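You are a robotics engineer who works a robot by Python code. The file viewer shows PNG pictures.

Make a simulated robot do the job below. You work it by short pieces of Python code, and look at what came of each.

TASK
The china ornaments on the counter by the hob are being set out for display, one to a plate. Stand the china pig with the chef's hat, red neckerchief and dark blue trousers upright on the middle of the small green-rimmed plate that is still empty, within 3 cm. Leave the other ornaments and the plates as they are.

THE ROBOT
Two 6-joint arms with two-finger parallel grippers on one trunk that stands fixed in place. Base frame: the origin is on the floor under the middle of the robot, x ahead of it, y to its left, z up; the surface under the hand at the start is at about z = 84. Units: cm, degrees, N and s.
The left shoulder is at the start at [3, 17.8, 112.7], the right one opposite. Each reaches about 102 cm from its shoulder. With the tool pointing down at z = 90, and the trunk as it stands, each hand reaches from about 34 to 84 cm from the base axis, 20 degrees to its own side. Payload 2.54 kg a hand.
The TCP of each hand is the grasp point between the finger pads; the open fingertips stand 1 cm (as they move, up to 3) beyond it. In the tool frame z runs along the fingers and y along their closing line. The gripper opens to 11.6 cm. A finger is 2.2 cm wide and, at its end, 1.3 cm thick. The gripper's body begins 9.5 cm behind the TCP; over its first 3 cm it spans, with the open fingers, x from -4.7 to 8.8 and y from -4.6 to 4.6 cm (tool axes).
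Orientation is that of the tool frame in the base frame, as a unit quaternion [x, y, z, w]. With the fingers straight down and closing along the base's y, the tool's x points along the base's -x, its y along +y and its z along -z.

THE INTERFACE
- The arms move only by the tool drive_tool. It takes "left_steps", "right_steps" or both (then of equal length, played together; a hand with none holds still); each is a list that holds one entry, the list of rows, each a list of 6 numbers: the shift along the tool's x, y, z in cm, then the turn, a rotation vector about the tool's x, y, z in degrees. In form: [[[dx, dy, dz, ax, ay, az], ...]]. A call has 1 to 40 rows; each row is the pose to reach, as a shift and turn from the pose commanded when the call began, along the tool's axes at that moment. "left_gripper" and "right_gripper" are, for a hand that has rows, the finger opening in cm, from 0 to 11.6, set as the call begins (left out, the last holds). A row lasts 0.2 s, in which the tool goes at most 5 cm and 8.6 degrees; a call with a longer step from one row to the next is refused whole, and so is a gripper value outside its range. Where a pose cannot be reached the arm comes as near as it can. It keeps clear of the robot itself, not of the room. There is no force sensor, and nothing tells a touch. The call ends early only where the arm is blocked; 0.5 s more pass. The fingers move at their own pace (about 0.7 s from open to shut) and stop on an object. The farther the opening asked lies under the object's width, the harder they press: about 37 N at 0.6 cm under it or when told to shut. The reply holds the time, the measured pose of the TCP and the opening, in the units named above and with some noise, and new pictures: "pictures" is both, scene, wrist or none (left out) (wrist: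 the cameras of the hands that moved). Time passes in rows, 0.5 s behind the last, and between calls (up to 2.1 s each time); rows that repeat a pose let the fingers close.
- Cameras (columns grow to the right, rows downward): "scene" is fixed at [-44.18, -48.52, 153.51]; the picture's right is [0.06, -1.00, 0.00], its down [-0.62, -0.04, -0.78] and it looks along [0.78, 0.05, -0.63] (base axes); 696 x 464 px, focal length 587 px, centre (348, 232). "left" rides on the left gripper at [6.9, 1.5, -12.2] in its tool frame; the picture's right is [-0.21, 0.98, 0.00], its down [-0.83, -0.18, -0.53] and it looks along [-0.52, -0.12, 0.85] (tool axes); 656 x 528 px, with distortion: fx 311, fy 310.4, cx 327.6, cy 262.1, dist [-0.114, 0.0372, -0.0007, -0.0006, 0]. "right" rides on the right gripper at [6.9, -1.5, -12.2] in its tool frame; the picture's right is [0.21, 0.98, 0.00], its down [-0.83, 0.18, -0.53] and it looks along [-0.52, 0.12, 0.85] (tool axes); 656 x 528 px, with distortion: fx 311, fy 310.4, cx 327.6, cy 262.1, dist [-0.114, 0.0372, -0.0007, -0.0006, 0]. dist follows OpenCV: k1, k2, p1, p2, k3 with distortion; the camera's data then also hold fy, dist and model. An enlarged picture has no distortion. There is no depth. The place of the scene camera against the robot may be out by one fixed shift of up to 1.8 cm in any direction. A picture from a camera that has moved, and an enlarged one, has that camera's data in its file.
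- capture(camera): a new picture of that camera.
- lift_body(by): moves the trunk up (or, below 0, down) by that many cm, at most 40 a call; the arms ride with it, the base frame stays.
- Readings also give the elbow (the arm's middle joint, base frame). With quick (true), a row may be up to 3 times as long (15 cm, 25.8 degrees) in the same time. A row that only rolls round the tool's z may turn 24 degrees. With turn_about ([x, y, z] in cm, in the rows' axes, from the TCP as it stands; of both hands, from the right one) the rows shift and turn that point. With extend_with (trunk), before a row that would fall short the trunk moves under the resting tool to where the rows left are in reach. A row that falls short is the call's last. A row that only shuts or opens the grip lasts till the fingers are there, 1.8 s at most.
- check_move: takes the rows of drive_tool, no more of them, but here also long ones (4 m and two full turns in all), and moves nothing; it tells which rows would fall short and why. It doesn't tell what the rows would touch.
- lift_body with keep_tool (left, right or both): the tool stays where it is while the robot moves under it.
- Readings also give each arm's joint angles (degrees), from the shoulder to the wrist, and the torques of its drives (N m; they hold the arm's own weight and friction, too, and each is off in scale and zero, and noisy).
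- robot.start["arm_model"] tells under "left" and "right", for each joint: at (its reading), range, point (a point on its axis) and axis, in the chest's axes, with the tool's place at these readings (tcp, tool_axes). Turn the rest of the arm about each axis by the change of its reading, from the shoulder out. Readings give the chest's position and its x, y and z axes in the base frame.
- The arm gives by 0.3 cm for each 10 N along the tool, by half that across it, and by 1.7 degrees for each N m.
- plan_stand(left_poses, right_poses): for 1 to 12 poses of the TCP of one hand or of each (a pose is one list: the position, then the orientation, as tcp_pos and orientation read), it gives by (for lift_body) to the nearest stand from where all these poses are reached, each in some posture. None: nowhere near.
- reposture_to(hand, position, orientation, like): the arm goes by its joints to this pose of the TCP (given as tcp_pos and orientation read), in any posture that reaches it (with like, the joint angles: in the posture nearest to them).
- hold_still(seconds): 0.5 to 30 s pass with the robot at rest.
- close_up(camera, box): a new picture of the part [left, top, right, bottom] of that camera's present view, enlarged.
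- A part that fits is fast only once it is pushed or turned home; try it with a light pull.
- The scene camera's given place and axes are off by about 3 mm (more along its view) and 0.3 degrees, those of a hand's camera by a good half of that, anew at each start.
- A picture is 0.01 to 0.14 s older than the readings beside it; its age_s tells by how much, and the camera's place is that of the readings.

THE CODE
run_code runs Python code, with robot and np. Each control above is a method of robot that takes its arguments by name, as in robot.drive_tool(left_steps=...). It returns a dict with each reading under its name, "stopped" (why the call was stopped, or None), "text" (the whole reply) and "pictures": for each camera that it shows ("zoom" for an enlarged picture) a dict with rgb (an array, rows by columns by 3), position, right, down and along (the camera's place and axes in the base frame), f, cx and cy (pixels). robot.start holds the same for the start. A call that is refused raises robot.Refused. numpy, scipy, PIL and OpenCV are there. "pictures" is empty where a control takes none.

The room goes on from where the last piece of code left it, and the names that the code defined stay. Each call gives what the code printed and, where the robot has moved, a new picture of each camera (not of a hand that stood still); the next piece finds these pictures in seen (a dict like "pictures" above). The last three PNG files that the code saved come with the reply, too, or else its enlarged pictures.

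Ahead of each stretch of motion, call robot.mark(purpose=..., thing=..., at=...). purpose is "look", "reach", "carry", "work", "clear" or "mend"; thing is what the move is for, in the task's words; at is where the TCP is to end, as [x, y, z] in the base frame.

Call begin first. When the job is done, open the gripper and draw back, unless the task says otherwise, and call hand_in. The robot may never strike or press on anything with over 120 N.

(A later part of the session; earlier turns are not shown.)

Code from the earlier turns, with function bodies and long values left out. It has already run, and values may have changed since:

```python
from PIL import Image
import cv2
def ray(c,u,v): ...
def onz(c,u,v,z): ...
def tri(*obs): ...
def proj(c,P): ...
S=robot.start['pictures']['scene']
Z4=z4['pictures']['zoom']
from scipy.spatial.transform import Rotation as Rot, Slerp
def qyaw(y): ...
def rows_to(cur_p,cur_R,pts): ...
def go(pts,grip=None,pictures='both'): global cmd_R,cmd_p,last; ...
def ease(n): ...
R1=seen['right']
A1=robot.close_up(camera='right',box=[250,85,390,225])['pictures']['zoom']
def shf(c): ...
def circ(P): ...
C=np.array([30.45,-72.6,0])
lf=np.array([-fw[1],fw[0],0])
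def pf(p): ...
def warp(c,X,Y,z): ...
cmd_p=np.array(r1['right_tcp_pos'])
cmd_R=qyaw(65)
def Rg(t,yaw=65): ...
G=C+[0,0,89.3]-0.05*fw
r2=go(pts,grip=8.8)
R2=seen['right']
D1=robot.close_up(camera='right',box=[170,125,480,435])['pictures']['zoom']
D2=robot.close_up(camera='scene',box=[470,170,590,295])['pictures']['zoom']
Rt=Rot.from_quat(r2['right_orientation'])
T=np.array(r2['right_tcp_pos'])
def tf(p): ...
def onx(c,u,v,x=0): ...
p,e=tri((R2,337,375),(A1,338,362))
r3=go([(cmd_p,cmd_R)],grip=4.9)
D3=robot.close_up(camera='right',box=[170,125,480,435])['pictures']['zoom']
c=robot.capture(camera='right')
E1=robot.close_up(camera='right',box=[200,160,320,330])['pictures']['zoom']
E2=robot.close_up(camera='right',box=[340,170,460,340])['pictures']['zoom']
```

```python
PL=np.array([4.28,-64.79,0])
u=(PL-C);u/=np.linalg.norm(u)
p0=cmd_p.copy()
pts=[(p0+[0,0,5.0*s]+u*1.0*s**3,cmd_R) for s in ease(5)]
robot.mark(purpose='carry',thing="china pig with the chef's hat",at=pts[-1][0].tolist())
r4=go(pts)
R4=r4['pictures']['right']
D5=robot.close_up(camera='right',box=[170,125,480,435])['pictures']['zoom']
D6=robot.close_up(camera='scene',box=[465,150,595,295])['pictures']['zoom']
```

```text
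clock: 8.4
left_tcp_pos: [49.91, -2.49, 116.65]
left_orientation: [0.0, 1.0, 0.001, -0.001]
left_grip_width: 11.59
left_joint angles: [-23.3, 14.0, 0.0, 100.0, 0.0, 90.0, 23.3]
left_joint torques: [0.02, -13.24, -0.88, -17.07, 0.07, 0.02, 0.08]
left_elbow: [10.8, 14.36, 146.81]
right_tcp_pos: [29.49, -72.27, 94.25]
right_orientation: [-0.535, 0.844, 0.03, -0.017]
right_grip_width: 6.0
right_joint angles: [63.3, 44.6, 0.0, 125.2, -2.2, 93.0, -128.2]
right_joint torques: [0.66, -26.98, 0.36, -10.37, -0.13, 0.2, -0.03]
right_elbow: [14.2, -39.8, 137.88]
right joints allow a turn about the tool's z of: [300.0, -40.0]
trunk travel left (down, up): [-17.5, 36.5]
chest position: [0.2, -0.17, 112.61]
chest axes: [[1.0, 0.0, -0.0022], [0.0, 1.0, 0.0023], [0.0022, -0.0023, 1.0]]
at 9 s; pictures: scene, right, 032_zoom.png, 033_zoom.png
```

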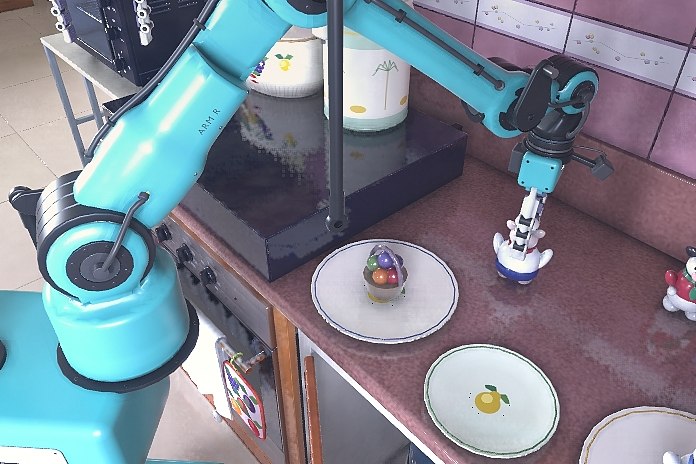

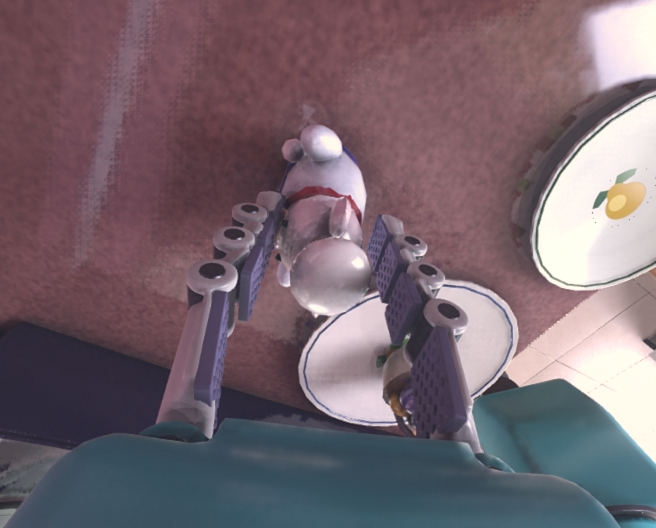

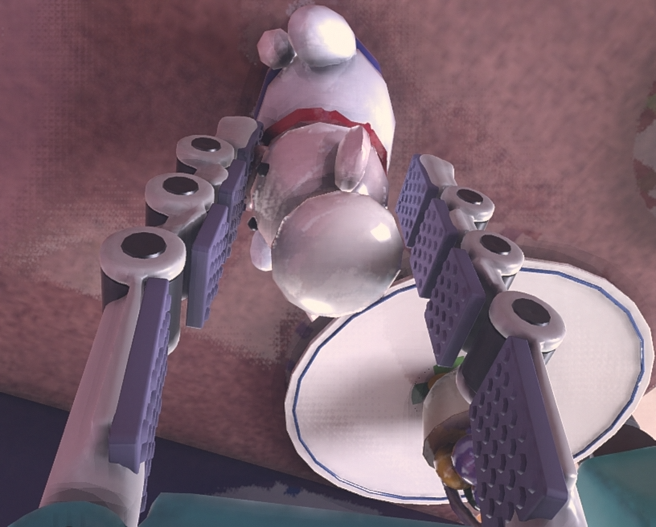

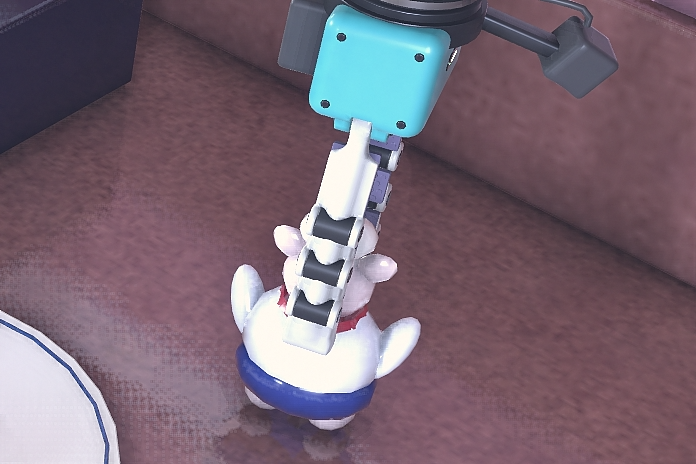

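```python
def crop(c,box,k): 
    l,t,r,b=box; return cv2.resize(c['rgb'][t:b,l:r],None,fx=k,fy=k,interpolation=cv2.INTER_CUBIC)
Image.fromarray(np.hstack([crop(c,(200,110,460,440),1.6) for c in (r3['pictures']['right'],r4['pictures']['right'],seen['right'])])).save('cmp_r.png')
Image.fromarray(np.hstack([crop(c,(480,160,580,300),4) for c in (r3['pictures']['scene'],r4['pictures']['scene'],seen['scene'])])).save('cmp_s.png')
R5=seen['right'];S5=seen['scene']
print(r3['stopped'],r4['stopped'],r4['pictures']['right']['age_s'],R5['age_s'],R5['position'],R4['position'])
print('hand',tri((D5,322,36),(shf(D6),400,338)))
print('hat',tri((D5,338,255),(shf(D6),342,228)))
print('ear',tri((D5,358,127),(shf(D6),397,265)))
print('ear before',tri((D1,383,229),(shf(D2),410,220)))
```

```text
None None 0.025 0.025 [ 28.56 -79.35 106.34] [ 28.55 -79.35 106.31]
hand (array([ 28.55, -76.  ,  90.49]), [0.08, 0.08])
hat (array([ 29.4 , -72.21,  96.59]), [0.05, 0.05])
ear (array([ 28.23, -74.85,  95.38]), [0.01, 0.01])
ear before (array([ 29.31, -75.39,  95.17]), [0.09, 0.09])
at 9 s; pictures: cmp_r.png, cmp_s.png
```

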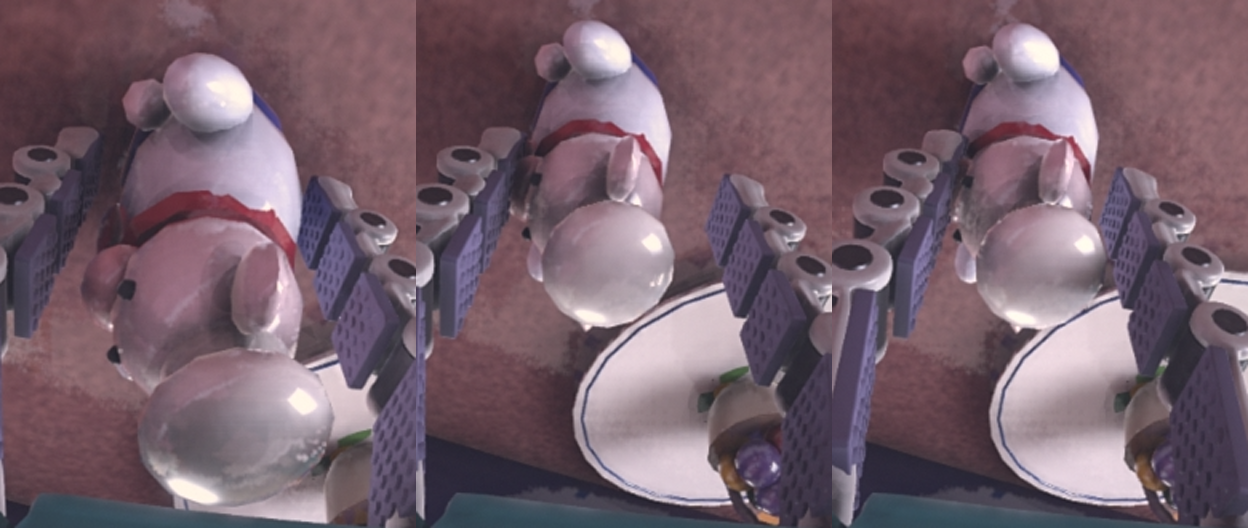

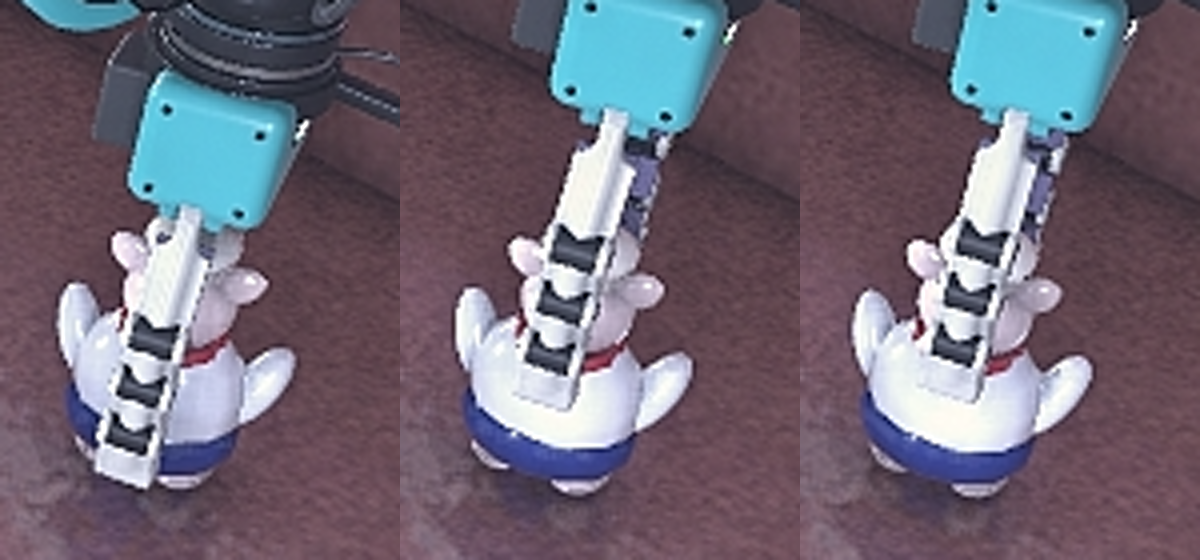

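```python
h=robot.hold_still(seconds=0.5);print(h['text'])
def dots(c,guess,r):
    out=[]
    for (u,v) in guess:
        g=c['rgb'][v-r:v+r,u-r:u+r].astype(float).mean(2); m=g<(g.min()+0.35*(g.max()-g.min()))
        from scipy import ndimage as ni
        l,n=ni.label(m);k=l[r,r]; yy,xx=np.nonzero(l==k)
        p=onx(c,xx.mean()+u-r+.5*0,yy.mean()+v-r,1.2); out.append(p)
    return out
print(dots(r3['pictures']['right'],[(178,270),(477,320)],16))
print(dots(D3,[(85,243),(580,327)],30))
print(dots(E1,[(74,339)],55),dots(E2,[(567,465)],50))
F1=robot.close_up(camera='right',box=[230,150,410,330])['pictures']['zoom']
```

```text
clock: 9.0
left_tcp_pos: [49.91, -2.48, 116.65]
left_orientation: [0.0, 1.0, 0.001, -0.001]
left_grip_width: 11.59
left_joint angles: [-23.3, 14.0, 0.0, 100.0, 0.0, 90.0, 23.3]
left_joint torques: [-0.11, -13.2, -0.89, -17.12, 0.05, 0.05, 0.07]
left_elbow: [10.8, 14.36, 146.81]
right_tcp_pos: [29.49, -72.27, 94.25]
right_orientation: [-0.535, 0.844, 0.03, -0.017]
right_grip_width: 4.87
right_joint angles: [63.2, 44.6, 0.0, 125.2, -2.2, 93.0, -128.1]
right_joint torques: [0.24, -26.58, 0.46, -9.91, -0.09, 0.19, 0.03]
right_elbow: [14.2, -39.8, 137.88]
trunk travel left (down, up): [-17.5, 36.5]
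chest position: [0.2, -0.17, 112.61]
chest axes: [[1.0, 0.0, -0.0022], [0.0, 1.0, 0.0022], [0.0022, -0.0022, 1.0]]
[array([ 1.2 , -4.67, -4.85]), array([ 1.2 ,  4.7 , -4.81])]
[array([ 1.2 , -4.67, -4.85]), array([ 1.2 ,  4.7 , -4.82])]
[array([ 1.2 , -4.66, -4.86])] [array([ 1.2 ,  4.71, -4.82])]
at 9 s; pictures: scene, 036_zoom.png
```

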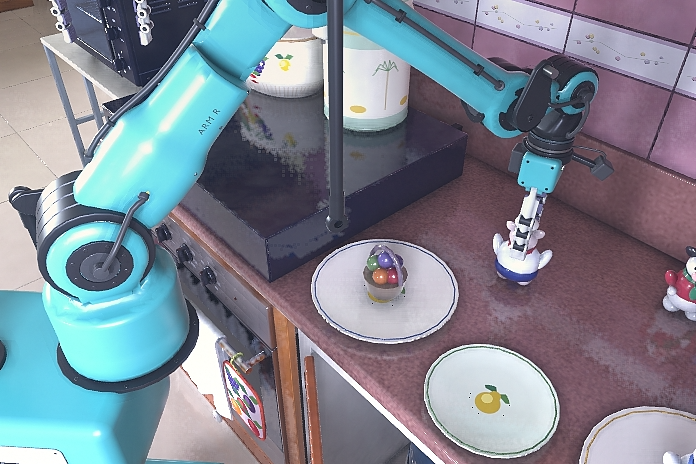

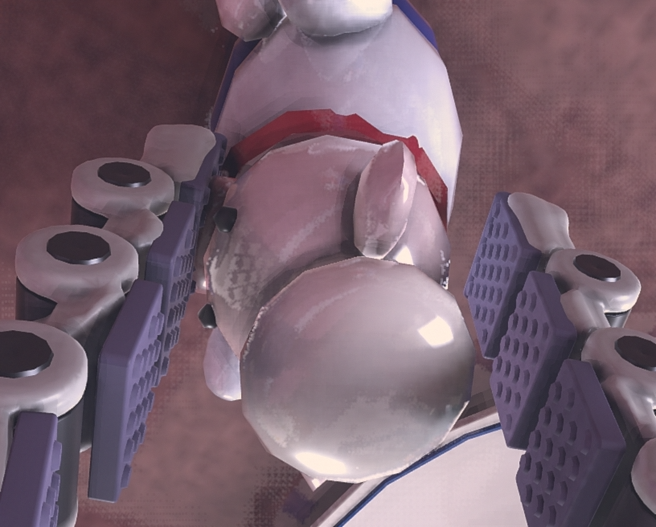

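```python
robot.mark(purpose='mend',thing="china pig with the chef's hat",at=cmd_p.tolist())
r5=go([(cmd_p,cmd_R)]*3,grip=0)
F2=robot.close_up(camera='right',box=[230,150,410,330])['pictures']['zoom']
F3=robot.close_up(camera='scene',box=[465,150,595,295])['pictures']['zoom']
print(dots(R4,[(193,271),(468,317)],14) if 0 else '')
```

```text
clock: 10.0
left_tcp_pos: [49.91, -2.46, 116.65]
left_orientation: [0.0, 1.0, 0.001, -0.001]
left_grip_width: 11.59
left_joint angles: [-23.3, 14.0, 0.0, 100.0, 0.0, 90.0, 23.3]
left_joint torques: [-0.27, -12.91, -0.81, -17.05, 0.03, 0.04, 0.12]
left_elbow: [10.8, 14.36, 146.81]
right_tcp_pos: [29.53, -72.24, 94.19]
right_orientation: [-0.535, 0.844, 0.028, -0.019]
right_grip_width: 4.44
right_joint angles: [63.2, 44.4, 0.0, 125.2, -2.3, 92.8, -128.1]
right_joint torques: [0.95, -26.01, 0.47, -9.12, -0.36, 0.45, -0.05]
right_elbow: [14.25, -40.0, 137.76]
right joints allow a turn about the tool's z of: [300.0, -40.0]
trunk travel left (down, up): [-17.5, 36.5]
chest position: [0.2, -0.14, 112.61]
chest axes: [[1.0, 0.0, -0.0022], [0.0, 1.0, 0.0019], [0.0022, -0.0019, 1.0]]
at 10 s; pictures: scene, right, 039_zoom.png, 040_zoom.png
```

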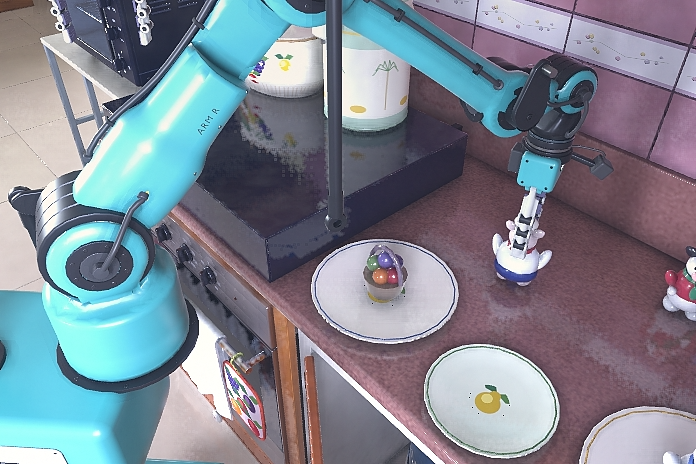

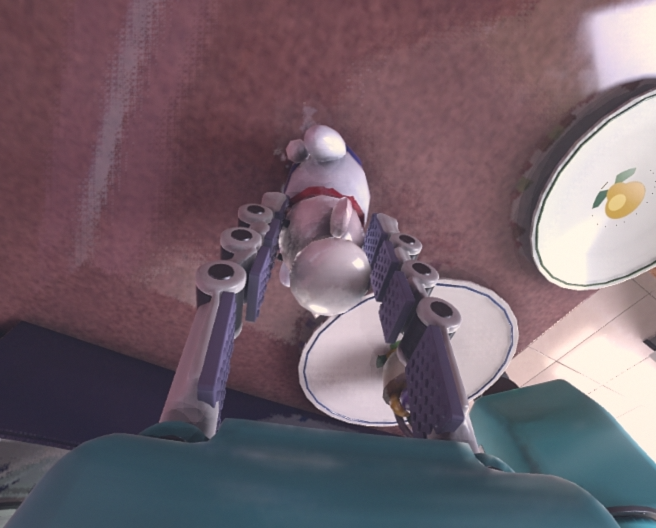

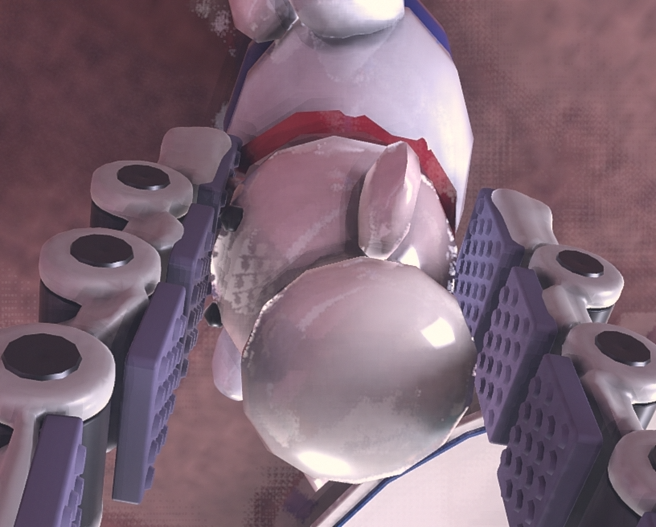

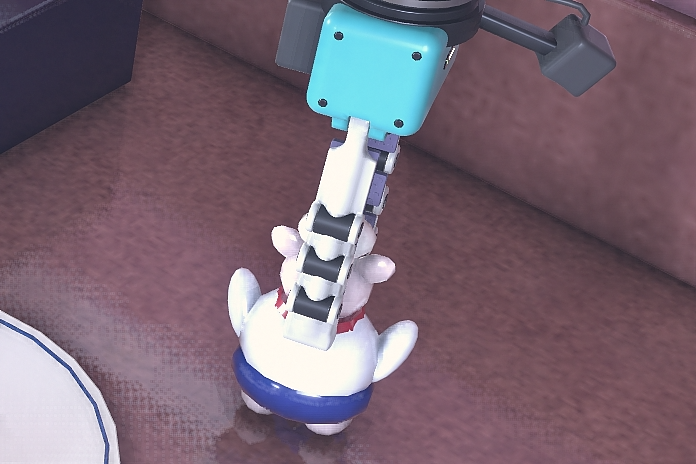

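```python
R6=seen['right']
p0=cmd_p.copy()
pts=[(p0+[0,0,2.5*s],cmd_R) for s in ease(5)]
robot.mark(purpose='carry',thing="china pig with the chef's hat",at=pts[-1][0].tolist())
r6=go(pts)
F4=robot.close_up(camera='right',box=[230,150,410,330])['pictures']['zoom']
F5=robot.close_up(camera='scene',box=[465,150,595,295])['pictures']['zoom']
```

```text
clock: 11.4
left_tcp_pos: [49.91, -2.48, 116.65]
left_orientation: [0.0, 1.0, 0.001, -0.001]
left_grip_width: 11.59
left_joint angles: [-23.2, 14.0, 0.0, 100.0, 0.0, 90.0, 23.3]
left_joint torques: [-0.12, -12.99, -0.83, -17.12, 0.08, 0.03, 0.08]
left_elbow: [10.8, 14.36, 146.81]
right_tcp_pos: [29.46, -72.11, 96.72]
right_orientation: [-0.535, 0.844, 0.031, -0.021]
right_grip_width: 4.39
right_joint angles: [63.0, 42.3, 0.0, 122.2, -2.6, 93.1, -128.0]
right_joint torques: [0.44, -27.1, 0.42, -10.8, -0.08, 0.24, 0.05]
right_elbow: [13.6, -38.65, 138.84]
right joints allow a turn about the tool's z of: [300.0, -40.0]
trunk travel left (down, up): [-17.5, 36.5]
chest position: [0.2, -0.17, 112.61]
chest axes: [[1.0, 0.0, -0.0022], [0.0, 1.0, 0.0023], [0.0022, -0.0023, 1.0]]
at 11 s; pictures: scene, right, 043_zoom.png, 044_zoom.png
```

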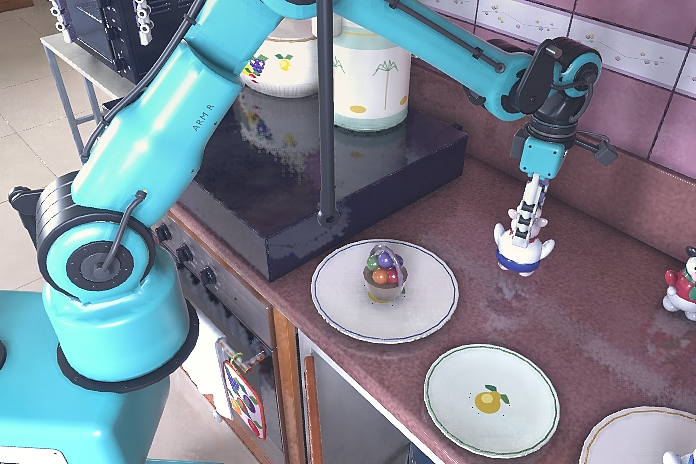

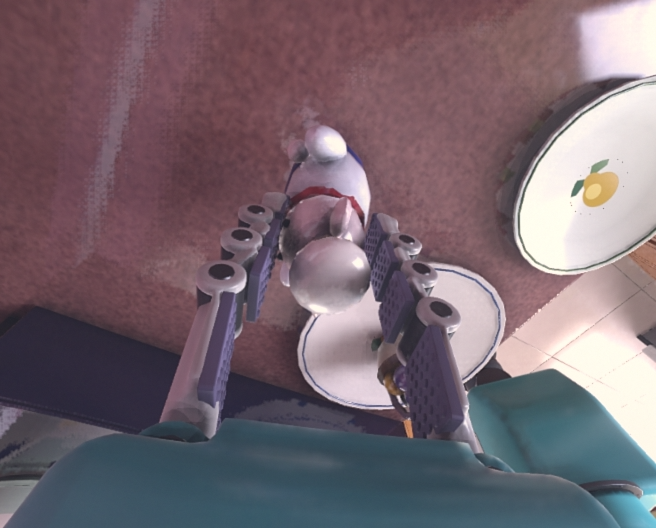

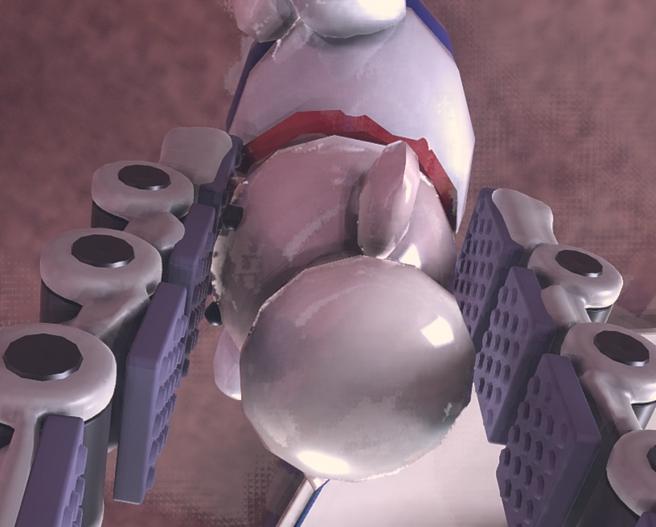

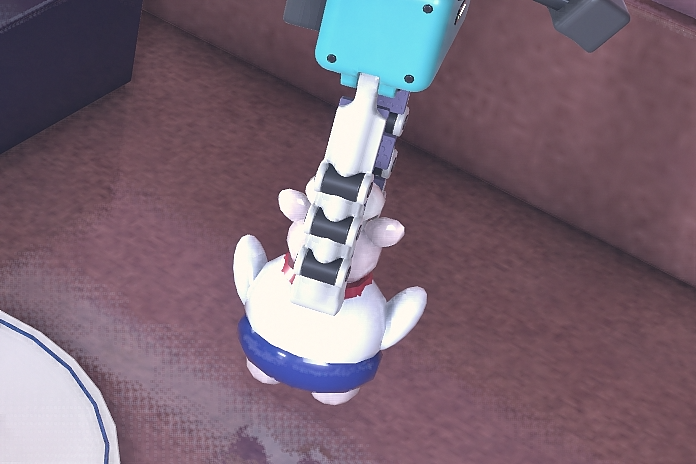

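```python
R7=seen['right']
# rim height of the green plate
rim=[(33,40),(50,130),(130,272),(180,324),(280,388),(370,405),(480,372),(572,262),(606,130)]
rim1=[(495,200),(510,140),(545,98),(610,78),(545,243),(520,235),(600,222)]
for z in (85.5,86,86.5):
    print(z,circ(np.array([onz(Z4,*q,z) for q in rim])),circ(np.array([onz(R1,*q,z) for q in rim1])))
# pig base in the tool frame: upright pose at r4, then tilted 2 deg about the hat
Rt4=Rot.from_quat(r4['right_orientation']);T4=np.array(r4['right_tcp_pos'])
base=np.array([29.38,-72.15,83.78]);piv=base+[0,0,11.7]
tilt=Rot.from_rotvec(lf*np.radians(2.0))
b_t=Rt4.inv().apply(piv+tilt.apply(base-piv)-T4)
Rp=tilt.inv()*Rt4           # tool orientation with which the pig is upright
FIN=np.array([4.28,-64.79,84.55])-Rp.apply(b_t)
print(b_t,FIN,Rp.as_quat())
cmd_p=np.array(r6['right_tcp_pos']);cmd_R=Rot.from_quat(r6['right_orientation'])
p0=cmd_p.copy();p3=FIN+[0,0,1.0]
p1=p0+[0,0,4.5];p2=p3+[0,0,5.0]
sl=Slerp([0,1],Rot.concatenate([cmd_R,Rp]))
pts=[]
N=16
for i in range(1,N+1):
    t=i/N;s=0.5*t+0.5*(0.5-0.5*np.cos(np.pi*t))
    pts.append(((1-s)**3*p0+3*s*(1-s)**2*p1+3*s*s*(1-s)*p2+s**3*p3,sl(min(1,s*1.2))))
print(np.array([list(p)+[np.linalg.norm(p[:2]-FIN[:2]),p[2]-10.45] for p,_ in pts]))
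print(robot.check_move(right_steps=[rows_to(cmd_p,cmd_R,pts)])['text'])
```

```text
85.5 (array([  4.19, -64.94]), np.float64(9.054109988284793)) (array([  4.33, -64.82]), np.float64(8.840682818526831))
86 (array([  4.23, -64.81]), np.float64(8.937793056266875)) (array([  4.71, -65.04]), np.float64(8.702547149487325))
86.5 (array([  4.28, -64.68]), np.float64(8.82147612424879)) (array([  5.1 , -65.26]), np.float64(8.56441148044829))
[-0.02 -0.16 10.48] [  4.43 -64.93  95.03] [-0.54  0.84  0.02 -0.01]
[[ 29.36 -72.08  97.19  25.94  86.74]
 [ 28.99 -71.97  97.73  25.55  87.28]
 [ 28.2  -71.75  98.29  24.73  87.84]
 [ 26.9  -71.38  98.84  23.38  88.39]
 [ 25.05 -70.84  99.32  21.45  88.87]
 [ 22.69 -70.17  99.68  18.99  89.23]
 [ 19.92 -69.37  99.9   16.12  89.45]
 [ 16.94 -68.52  99.94  13.02  89.49]
 [ 13.97 -67.66  99.79   9.92  89.34]
 [ 11.2  -66.87  99.47   7.05  89.02]
 [  8.84 -66.19  99.01   4.59  88.56]
 [  6.99 -65.66  98.43   2.66  87.98]
 [  5.69 -65.29  97.8    1.31  87.35]
 [  4.9  -65.06  97.15   0.49  86.7 ]
 [  4.52 -64.96  96.55   0.1   86.1 ]
 [  4.43 -64.93  96.03   0.    85.58]]
every row is in reach
at 11 s; pictures: scene
```

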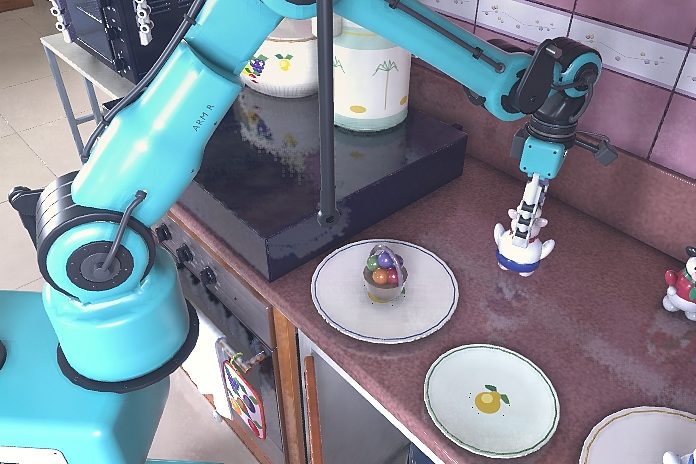

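```python
robot.mark(purpose='carry',thing="china pig with the chef's hat",at=p3.tolist())
r7=go(pts)
F6=robot.close_up(camera='right',box=[230,150,410,330])['pictures']['zoom']
F7=robot.close_up(camera='scene',box=[410,290,590,464])['pictures']['zoom']
```

```text
clock: 15.1
left_tcp_pos: [49.91, -2.47, 116.65]
left_orientation: [0.0, 1.0, 0.001, -0.001]
left_grip_width: 11.59
left_joint angles: [-23.2, 14.2, 0.0, 100.0, 0.0, 90.0, 23.3]
left_joint torques: [-0.1, -13.25, -0.85, -17.05, 0.07, 0.04, 0.09]
left_elbow: [11.34, 14.6, 147.11]
right_tcp_pos: [4.27, -65.09, 95.86]
right_orientation: [-0.537, 0.844, 0.018, -0.007]
right_grip_width: 4.39
right_joint angles: [87.7, 25.7, 0.0, 137.0, -1.6, 91.2, -152.7]
right_joint torques: [0.12, -19.48, 0.36, -8.68, -0.12, 0.18, 0.03]
right_elbow: [3.38, -33.2, 144.53]
right joints allow a turn about the tool's z of: [320.0, -20.0]
trunk travel left (down, up): [-17.5, 36.5]
chest position: [0.08, -0.15, 112.74]
chest axes: [[1.0, 0.0, -0.0015], [0.0, 1.0, 0.002], [0.0015, -0.002, 1.0]]
at 15 s; pictures: scene, right, 049_zoom.png, 050_zoom.png
```

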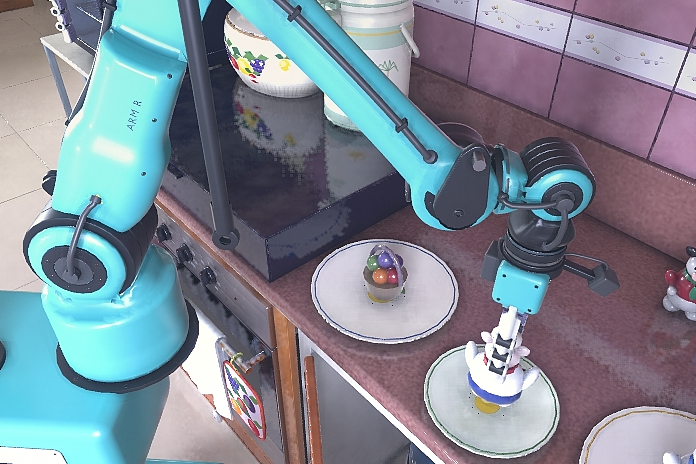

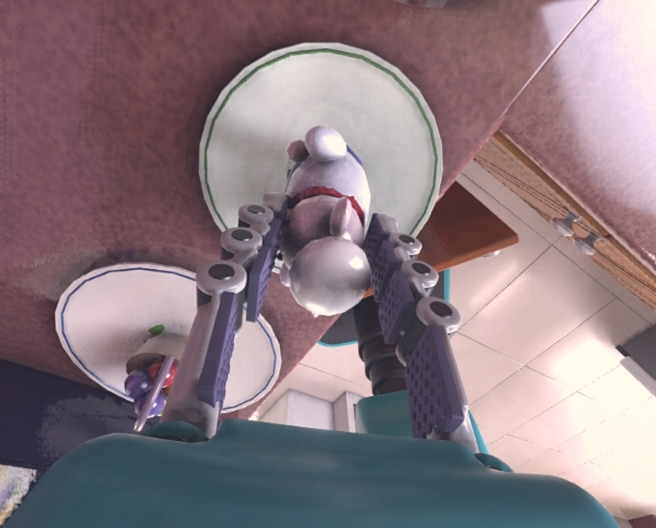

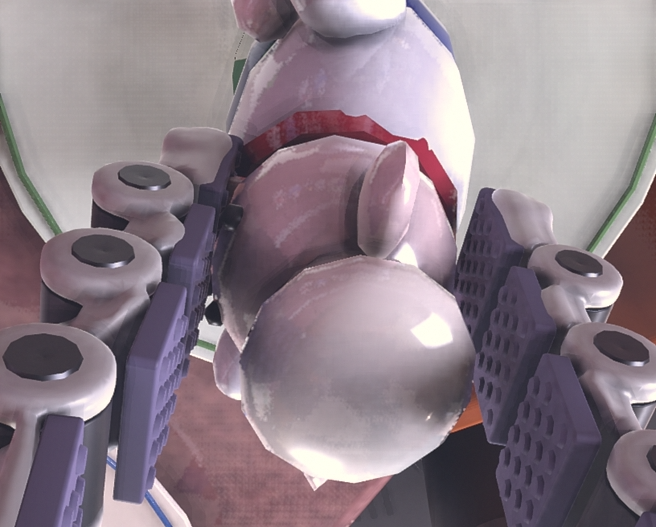

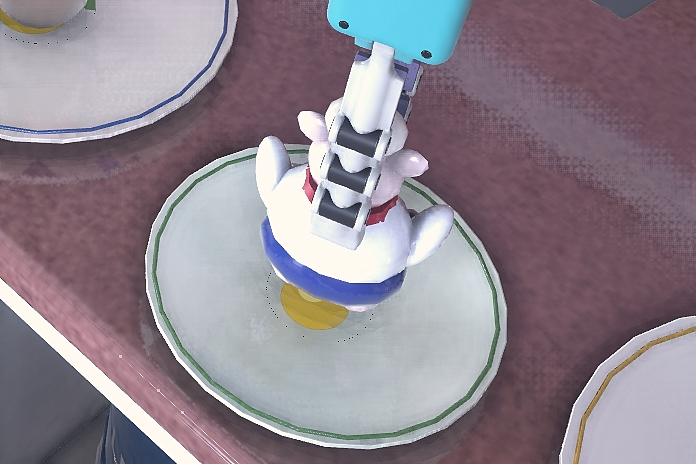

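```python
R8=seen['right']
rim2=[(199,165),(213,110),(250,65),(320,42),(385,60),(425,103),(442,160),(434,205),(207,205)]
for z in (85.3,85.5,85.7): print(z,circ(np.array([onz(R8,*q,z) for q in rim2])))
cmd_p=np.array(r7['right_tcp_pos']);cmd_R=Rot.from_quat(r7['right_orientation'])
print('base now',cmd_p+cmd_R.apply(b_t))
end=FIN+[0,0,-0.1];p0=cmd_p.copy()
robot.mark(purpose='carry',thing="china pig with the chef's hat",at=end.tolist())
r8=go([(p0+(end-p0)*s,cmd_R) for s in ease(4)])
F8=robot.close_up(camera='right',box=[230,150,410,330])['pictures']['zoom']
F9=robot.close_up(camera='scene',box=[445,330,555,430])['pictures']['zoom']
```

```text
85.3 (array([  4.32, -64.45]), np.float64(9.14860411031893))
85.5 (array([  4.31, -64.52]), np.float64(9.068317983857265))
85.7 (array([  4.3 , -64.59]), np.float64(8.988031857395429))
base now [  4.1  -64.9   85.39]
clock: 16.2
left_tcp_pos: [49.91, -2.49, 116.65]
left_orientation: [0.0, 1.0, 0.001, -0.001]
left_grip_width: 11.59
left_joint angles: [-23.2, 14.2, 0.0, 100.0, 0.0, 90.0, 23.3]
left_joint torques: [-0.04, -13.28, -0.8, -17.05, 0.0, 0.03, 0.09]
left_elbow: [11.34, 14.6, 147.11]
right_tcp_pos: [4.54, -65.0, 95.05]
right_orientation: [-0.537, 0.844, 0.018, -0.007]
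right_grip_width: 4.39
right_joint angles: [87.5, 26.8, 0.0, 138.5, -1.6, 91.2, -152.4]
right_joint torques: [0.46, -19.46, 0.27, -8.45, -0.08, 0.21, 0.03]
right_elbow: [3.41, -33.89, 144.06]
right joints allow a turn about the tool's z of: [320.0, -20.0]
trunk travel left (down, up): [-17.5, 36.5]
chest position: [0.09, -0.17, 112.73]
chest axes: [[1.0, 0.0, -0.0016], [0.0, 1.0, 0.0021], [0.0016, -0.0021, 1.0]]
at 16 s; pictures: scene, right, 053_zoom.png, 054_zoom.png
```

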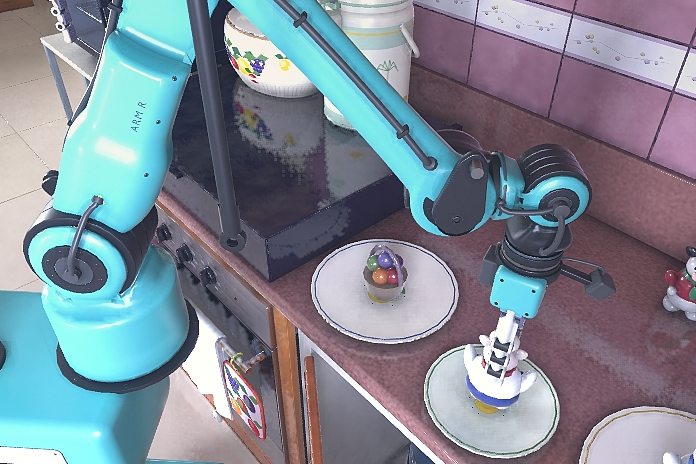

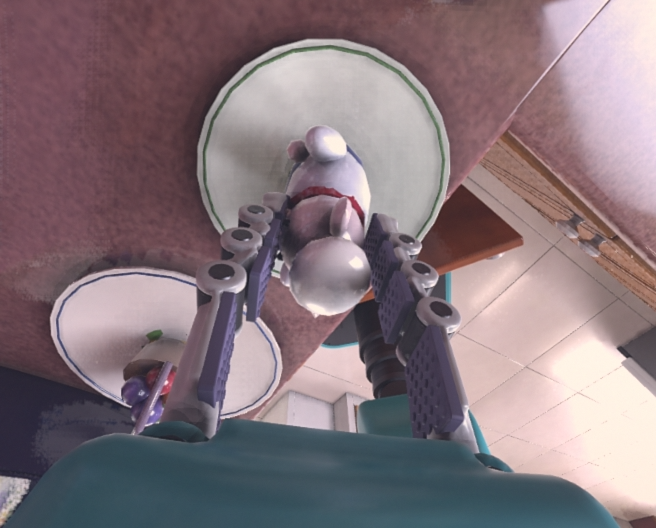

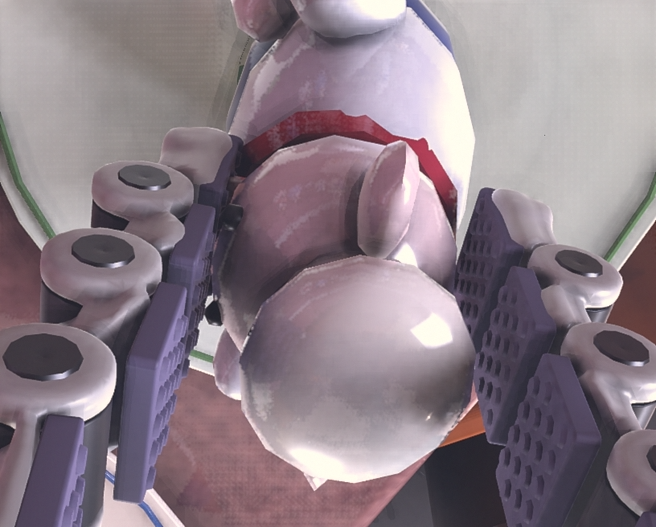

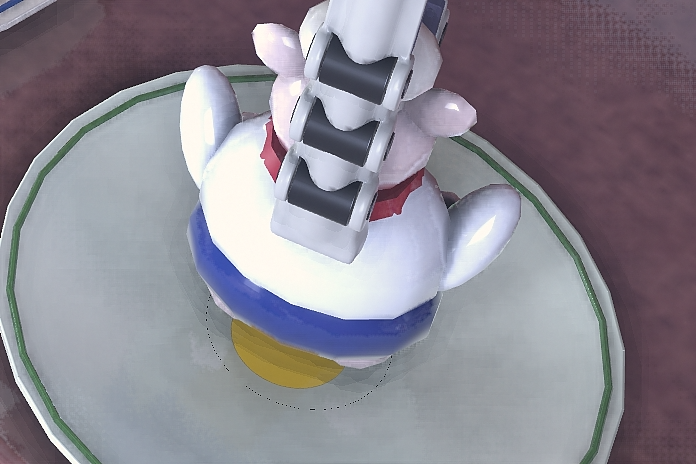

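```python
up=cmd_p+[0,0,15.0]
robot.mark(purpose='clear',thing="china pig with the chef's hat",at=up.tolist())
r9=go([(cmd_p,cmd_R)],grip=9.0)
if r9['right_grip_width']>8.0:
    p0=cmd_p.copy()
    r10=go([(p0+(up-p0)*s,cmd_R) for s in ease(8)],grip=11.6)
G1=robot.close_up(camera='right',box=[220,70,430,280])['pictures']['zoom']
G2=robot.close_up(camera='scene',box=[410,310,590,464])['pictures']['zoom']
```

```text
clock: 17.0
left_tcp_pos: [49.91, -2.49, 116.64]
left_orientation: [0.0, 1.0, 0.001, -0.001]
left_grip_width: 11.59
left_joint angles: [-23.3, 14.2, 0.0, 100.0, 0.0, 90.0, 23.3]
left_joint torques: [-0.25, -13.06, -0.87, -17.09, 0.01, 0.06, 0.08]
left_elbow: [11.34, 14.6, 147.11]
right_tcp_pos: [4.6, -65.03, 95.06]
right_orientation: [-0.537, 0.844, 0.014, -0.005]
right_grip_width: 8.99
right_joint angles: [87.7, 26.6, 0.0, 138.7, -1.3, 91.0, -152.6]
right_joint torques: [1.48, -18.98, 0.02, -8.26, 0.04, 0.06, -0.09]
right_elbow: [3.74, -33.01, 144.49]
right joints allow a turn about the tool's z of: [320.0, -20.0]
trunk travel left (down, up): [-17.5, 36.5]
chest position: [0.09, -0.15, 112.74]
chest axes: [[1.0, 0.0, -0.0016], [0.0, 1.0, 0.002], [0.0016, -0.002, 1.0]]
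clock: 19.1
left_tcp_pos: [49.9, -2.49, 116.65]
left_orientation: [0.0, 1.0, 0.001, -0.001]
left_grip_width: 11.59
left_joint angles: [-23.3, 14.2, 0.0, 100.0, 0.0, 90.0, 23.3]
left_joint torques: [0.2, -13.45, -0.89, -17.08, 0.07, 0.01, 0.07]
left_elbow: [11.34, 14.6, 147.11]
right_tcp_pos: [4.61, -64.99, 110.01]
right_orientation: [-0.537, 0.843, 0.015, -0.006]
right_grip_width: 11.61
right_joint angles: [87.7, 11.8, 0.0, 112.7, -1.3, 91.0, -152.6]
right_joint torques: [0.69, -17.17, -0.14, -11.52, -0.08, 0.1, -0.06]
right_elbow: [3.45, -25.03, 147.4]
right joints allow a turn about the tool's z of: [320.0, -20.0]
trunk travel left (down, up): [-17.5, 36.5]
chest position: [0.08, -0.12, 112.74]
chest axes: [[1.0, 0.0, -0.0015], [0.0, 1.0, 0.0017], [0.0015, -0.0017, 1.0]]
at 19 s; pictures: scene, right, 058_zoom.png, 059_zoom.png
```

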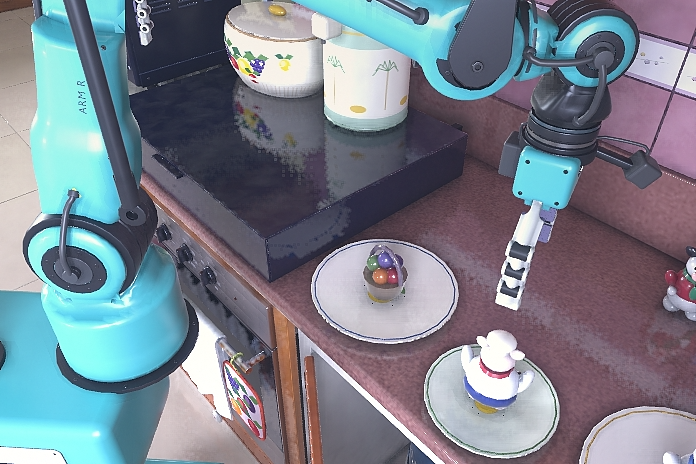

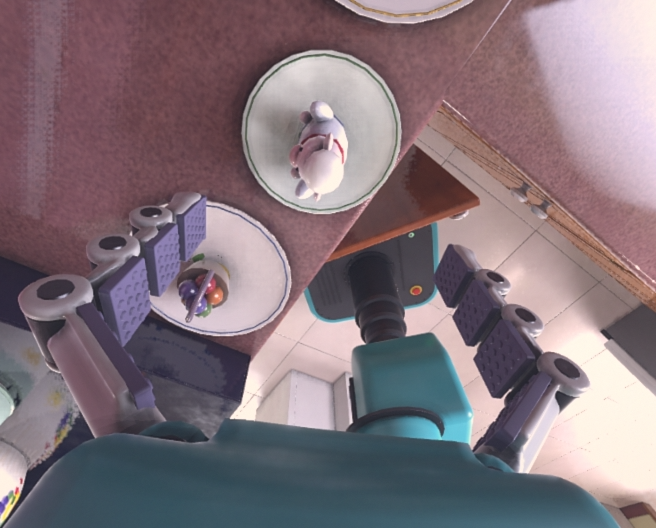

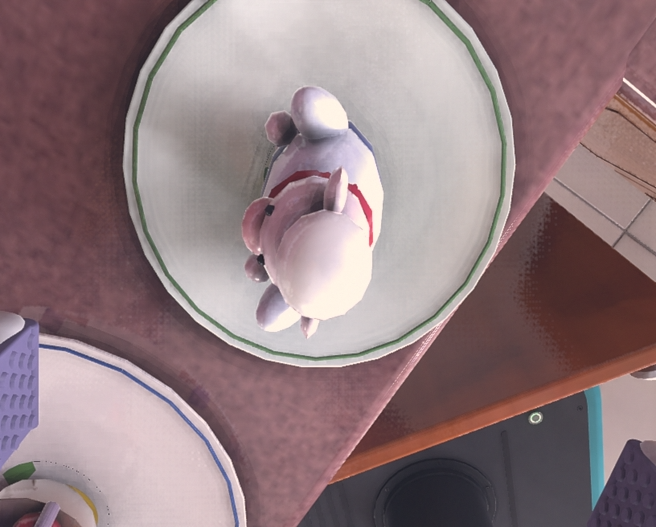

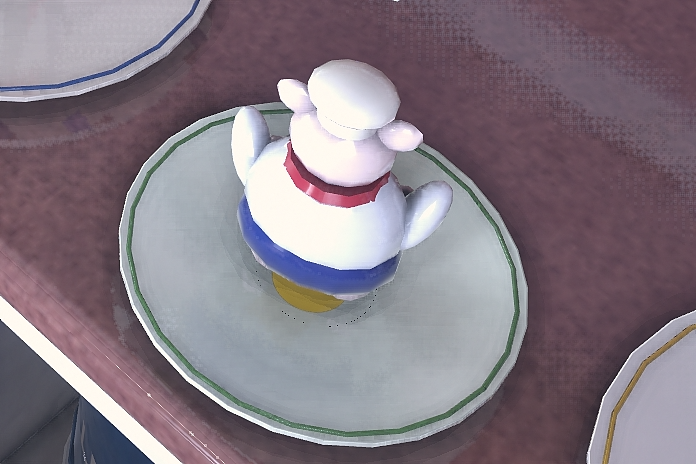

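```python
G2s=shf(G2)
hat=tri((G1,325,265),(G2s,354,96));e1=tri((G1,341,168),(G2s,423,138));e2=tri((G1,308,339),(G2s,278,84))
h1=tri((G1,315,108),(G2s,434,200));h2=tri((G1,277,312),(G2s,250,125))
print(hat,e1,e2,h1,h2,sep='\n')
rimG=[(123,165),(135,85),(170,20),(480,38),(512,130),(508,215),(465,300),(390,355),(315,367),(225,340),(150,262)]
c,r=circ(np.array([onz(G1,*q,85.6) for q in rimG]));print('plate',c,r,'offset',np.linalg.norm(hat[0][:2]-c))
a=S['rgb'].astype(float);b=seen['scene']['rgb'].astype(float)
Image.fromarray(np.vstack([a[200:,280:],b[200:,280:]]).astype(np.uint8)).resize((832,1056)).save('final_cmp.png')
```

```text
(array([  4.41, -64.54,  96.66]), [0.09, 0.09])
(array([  3.2 , -67.29,  95.69]), [0.12, 0.12])
(array([  5.71, -61.71,  95.73]), [0.09, 0.09])
(array([  3.72, -68.72,  91.05]), [0.11, 0.11])
(array([  7.22, -61.33,  91.13]), [0.0, 0.0])
plate [  4.4  -64.75] 9.020957530590579 offset 0.20814379124171073
at 19 s; pictures: final_cmp.png
```

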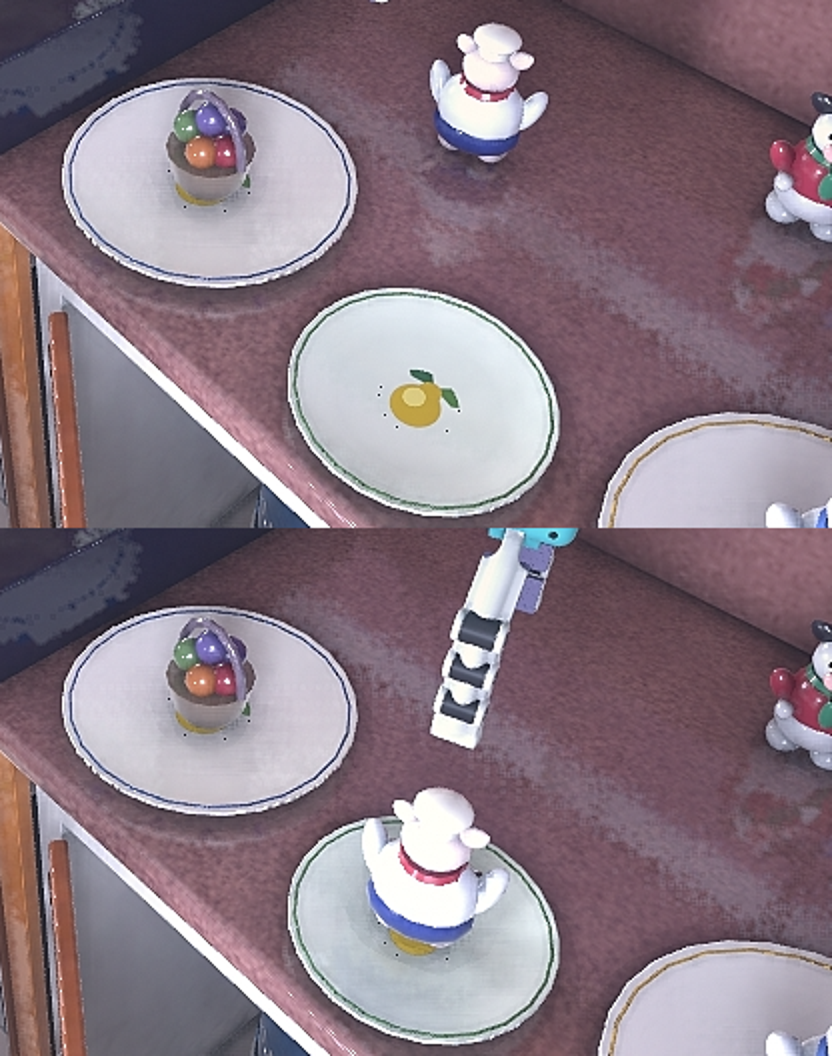

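Request:
hand_in()

```text
Handed in.
```

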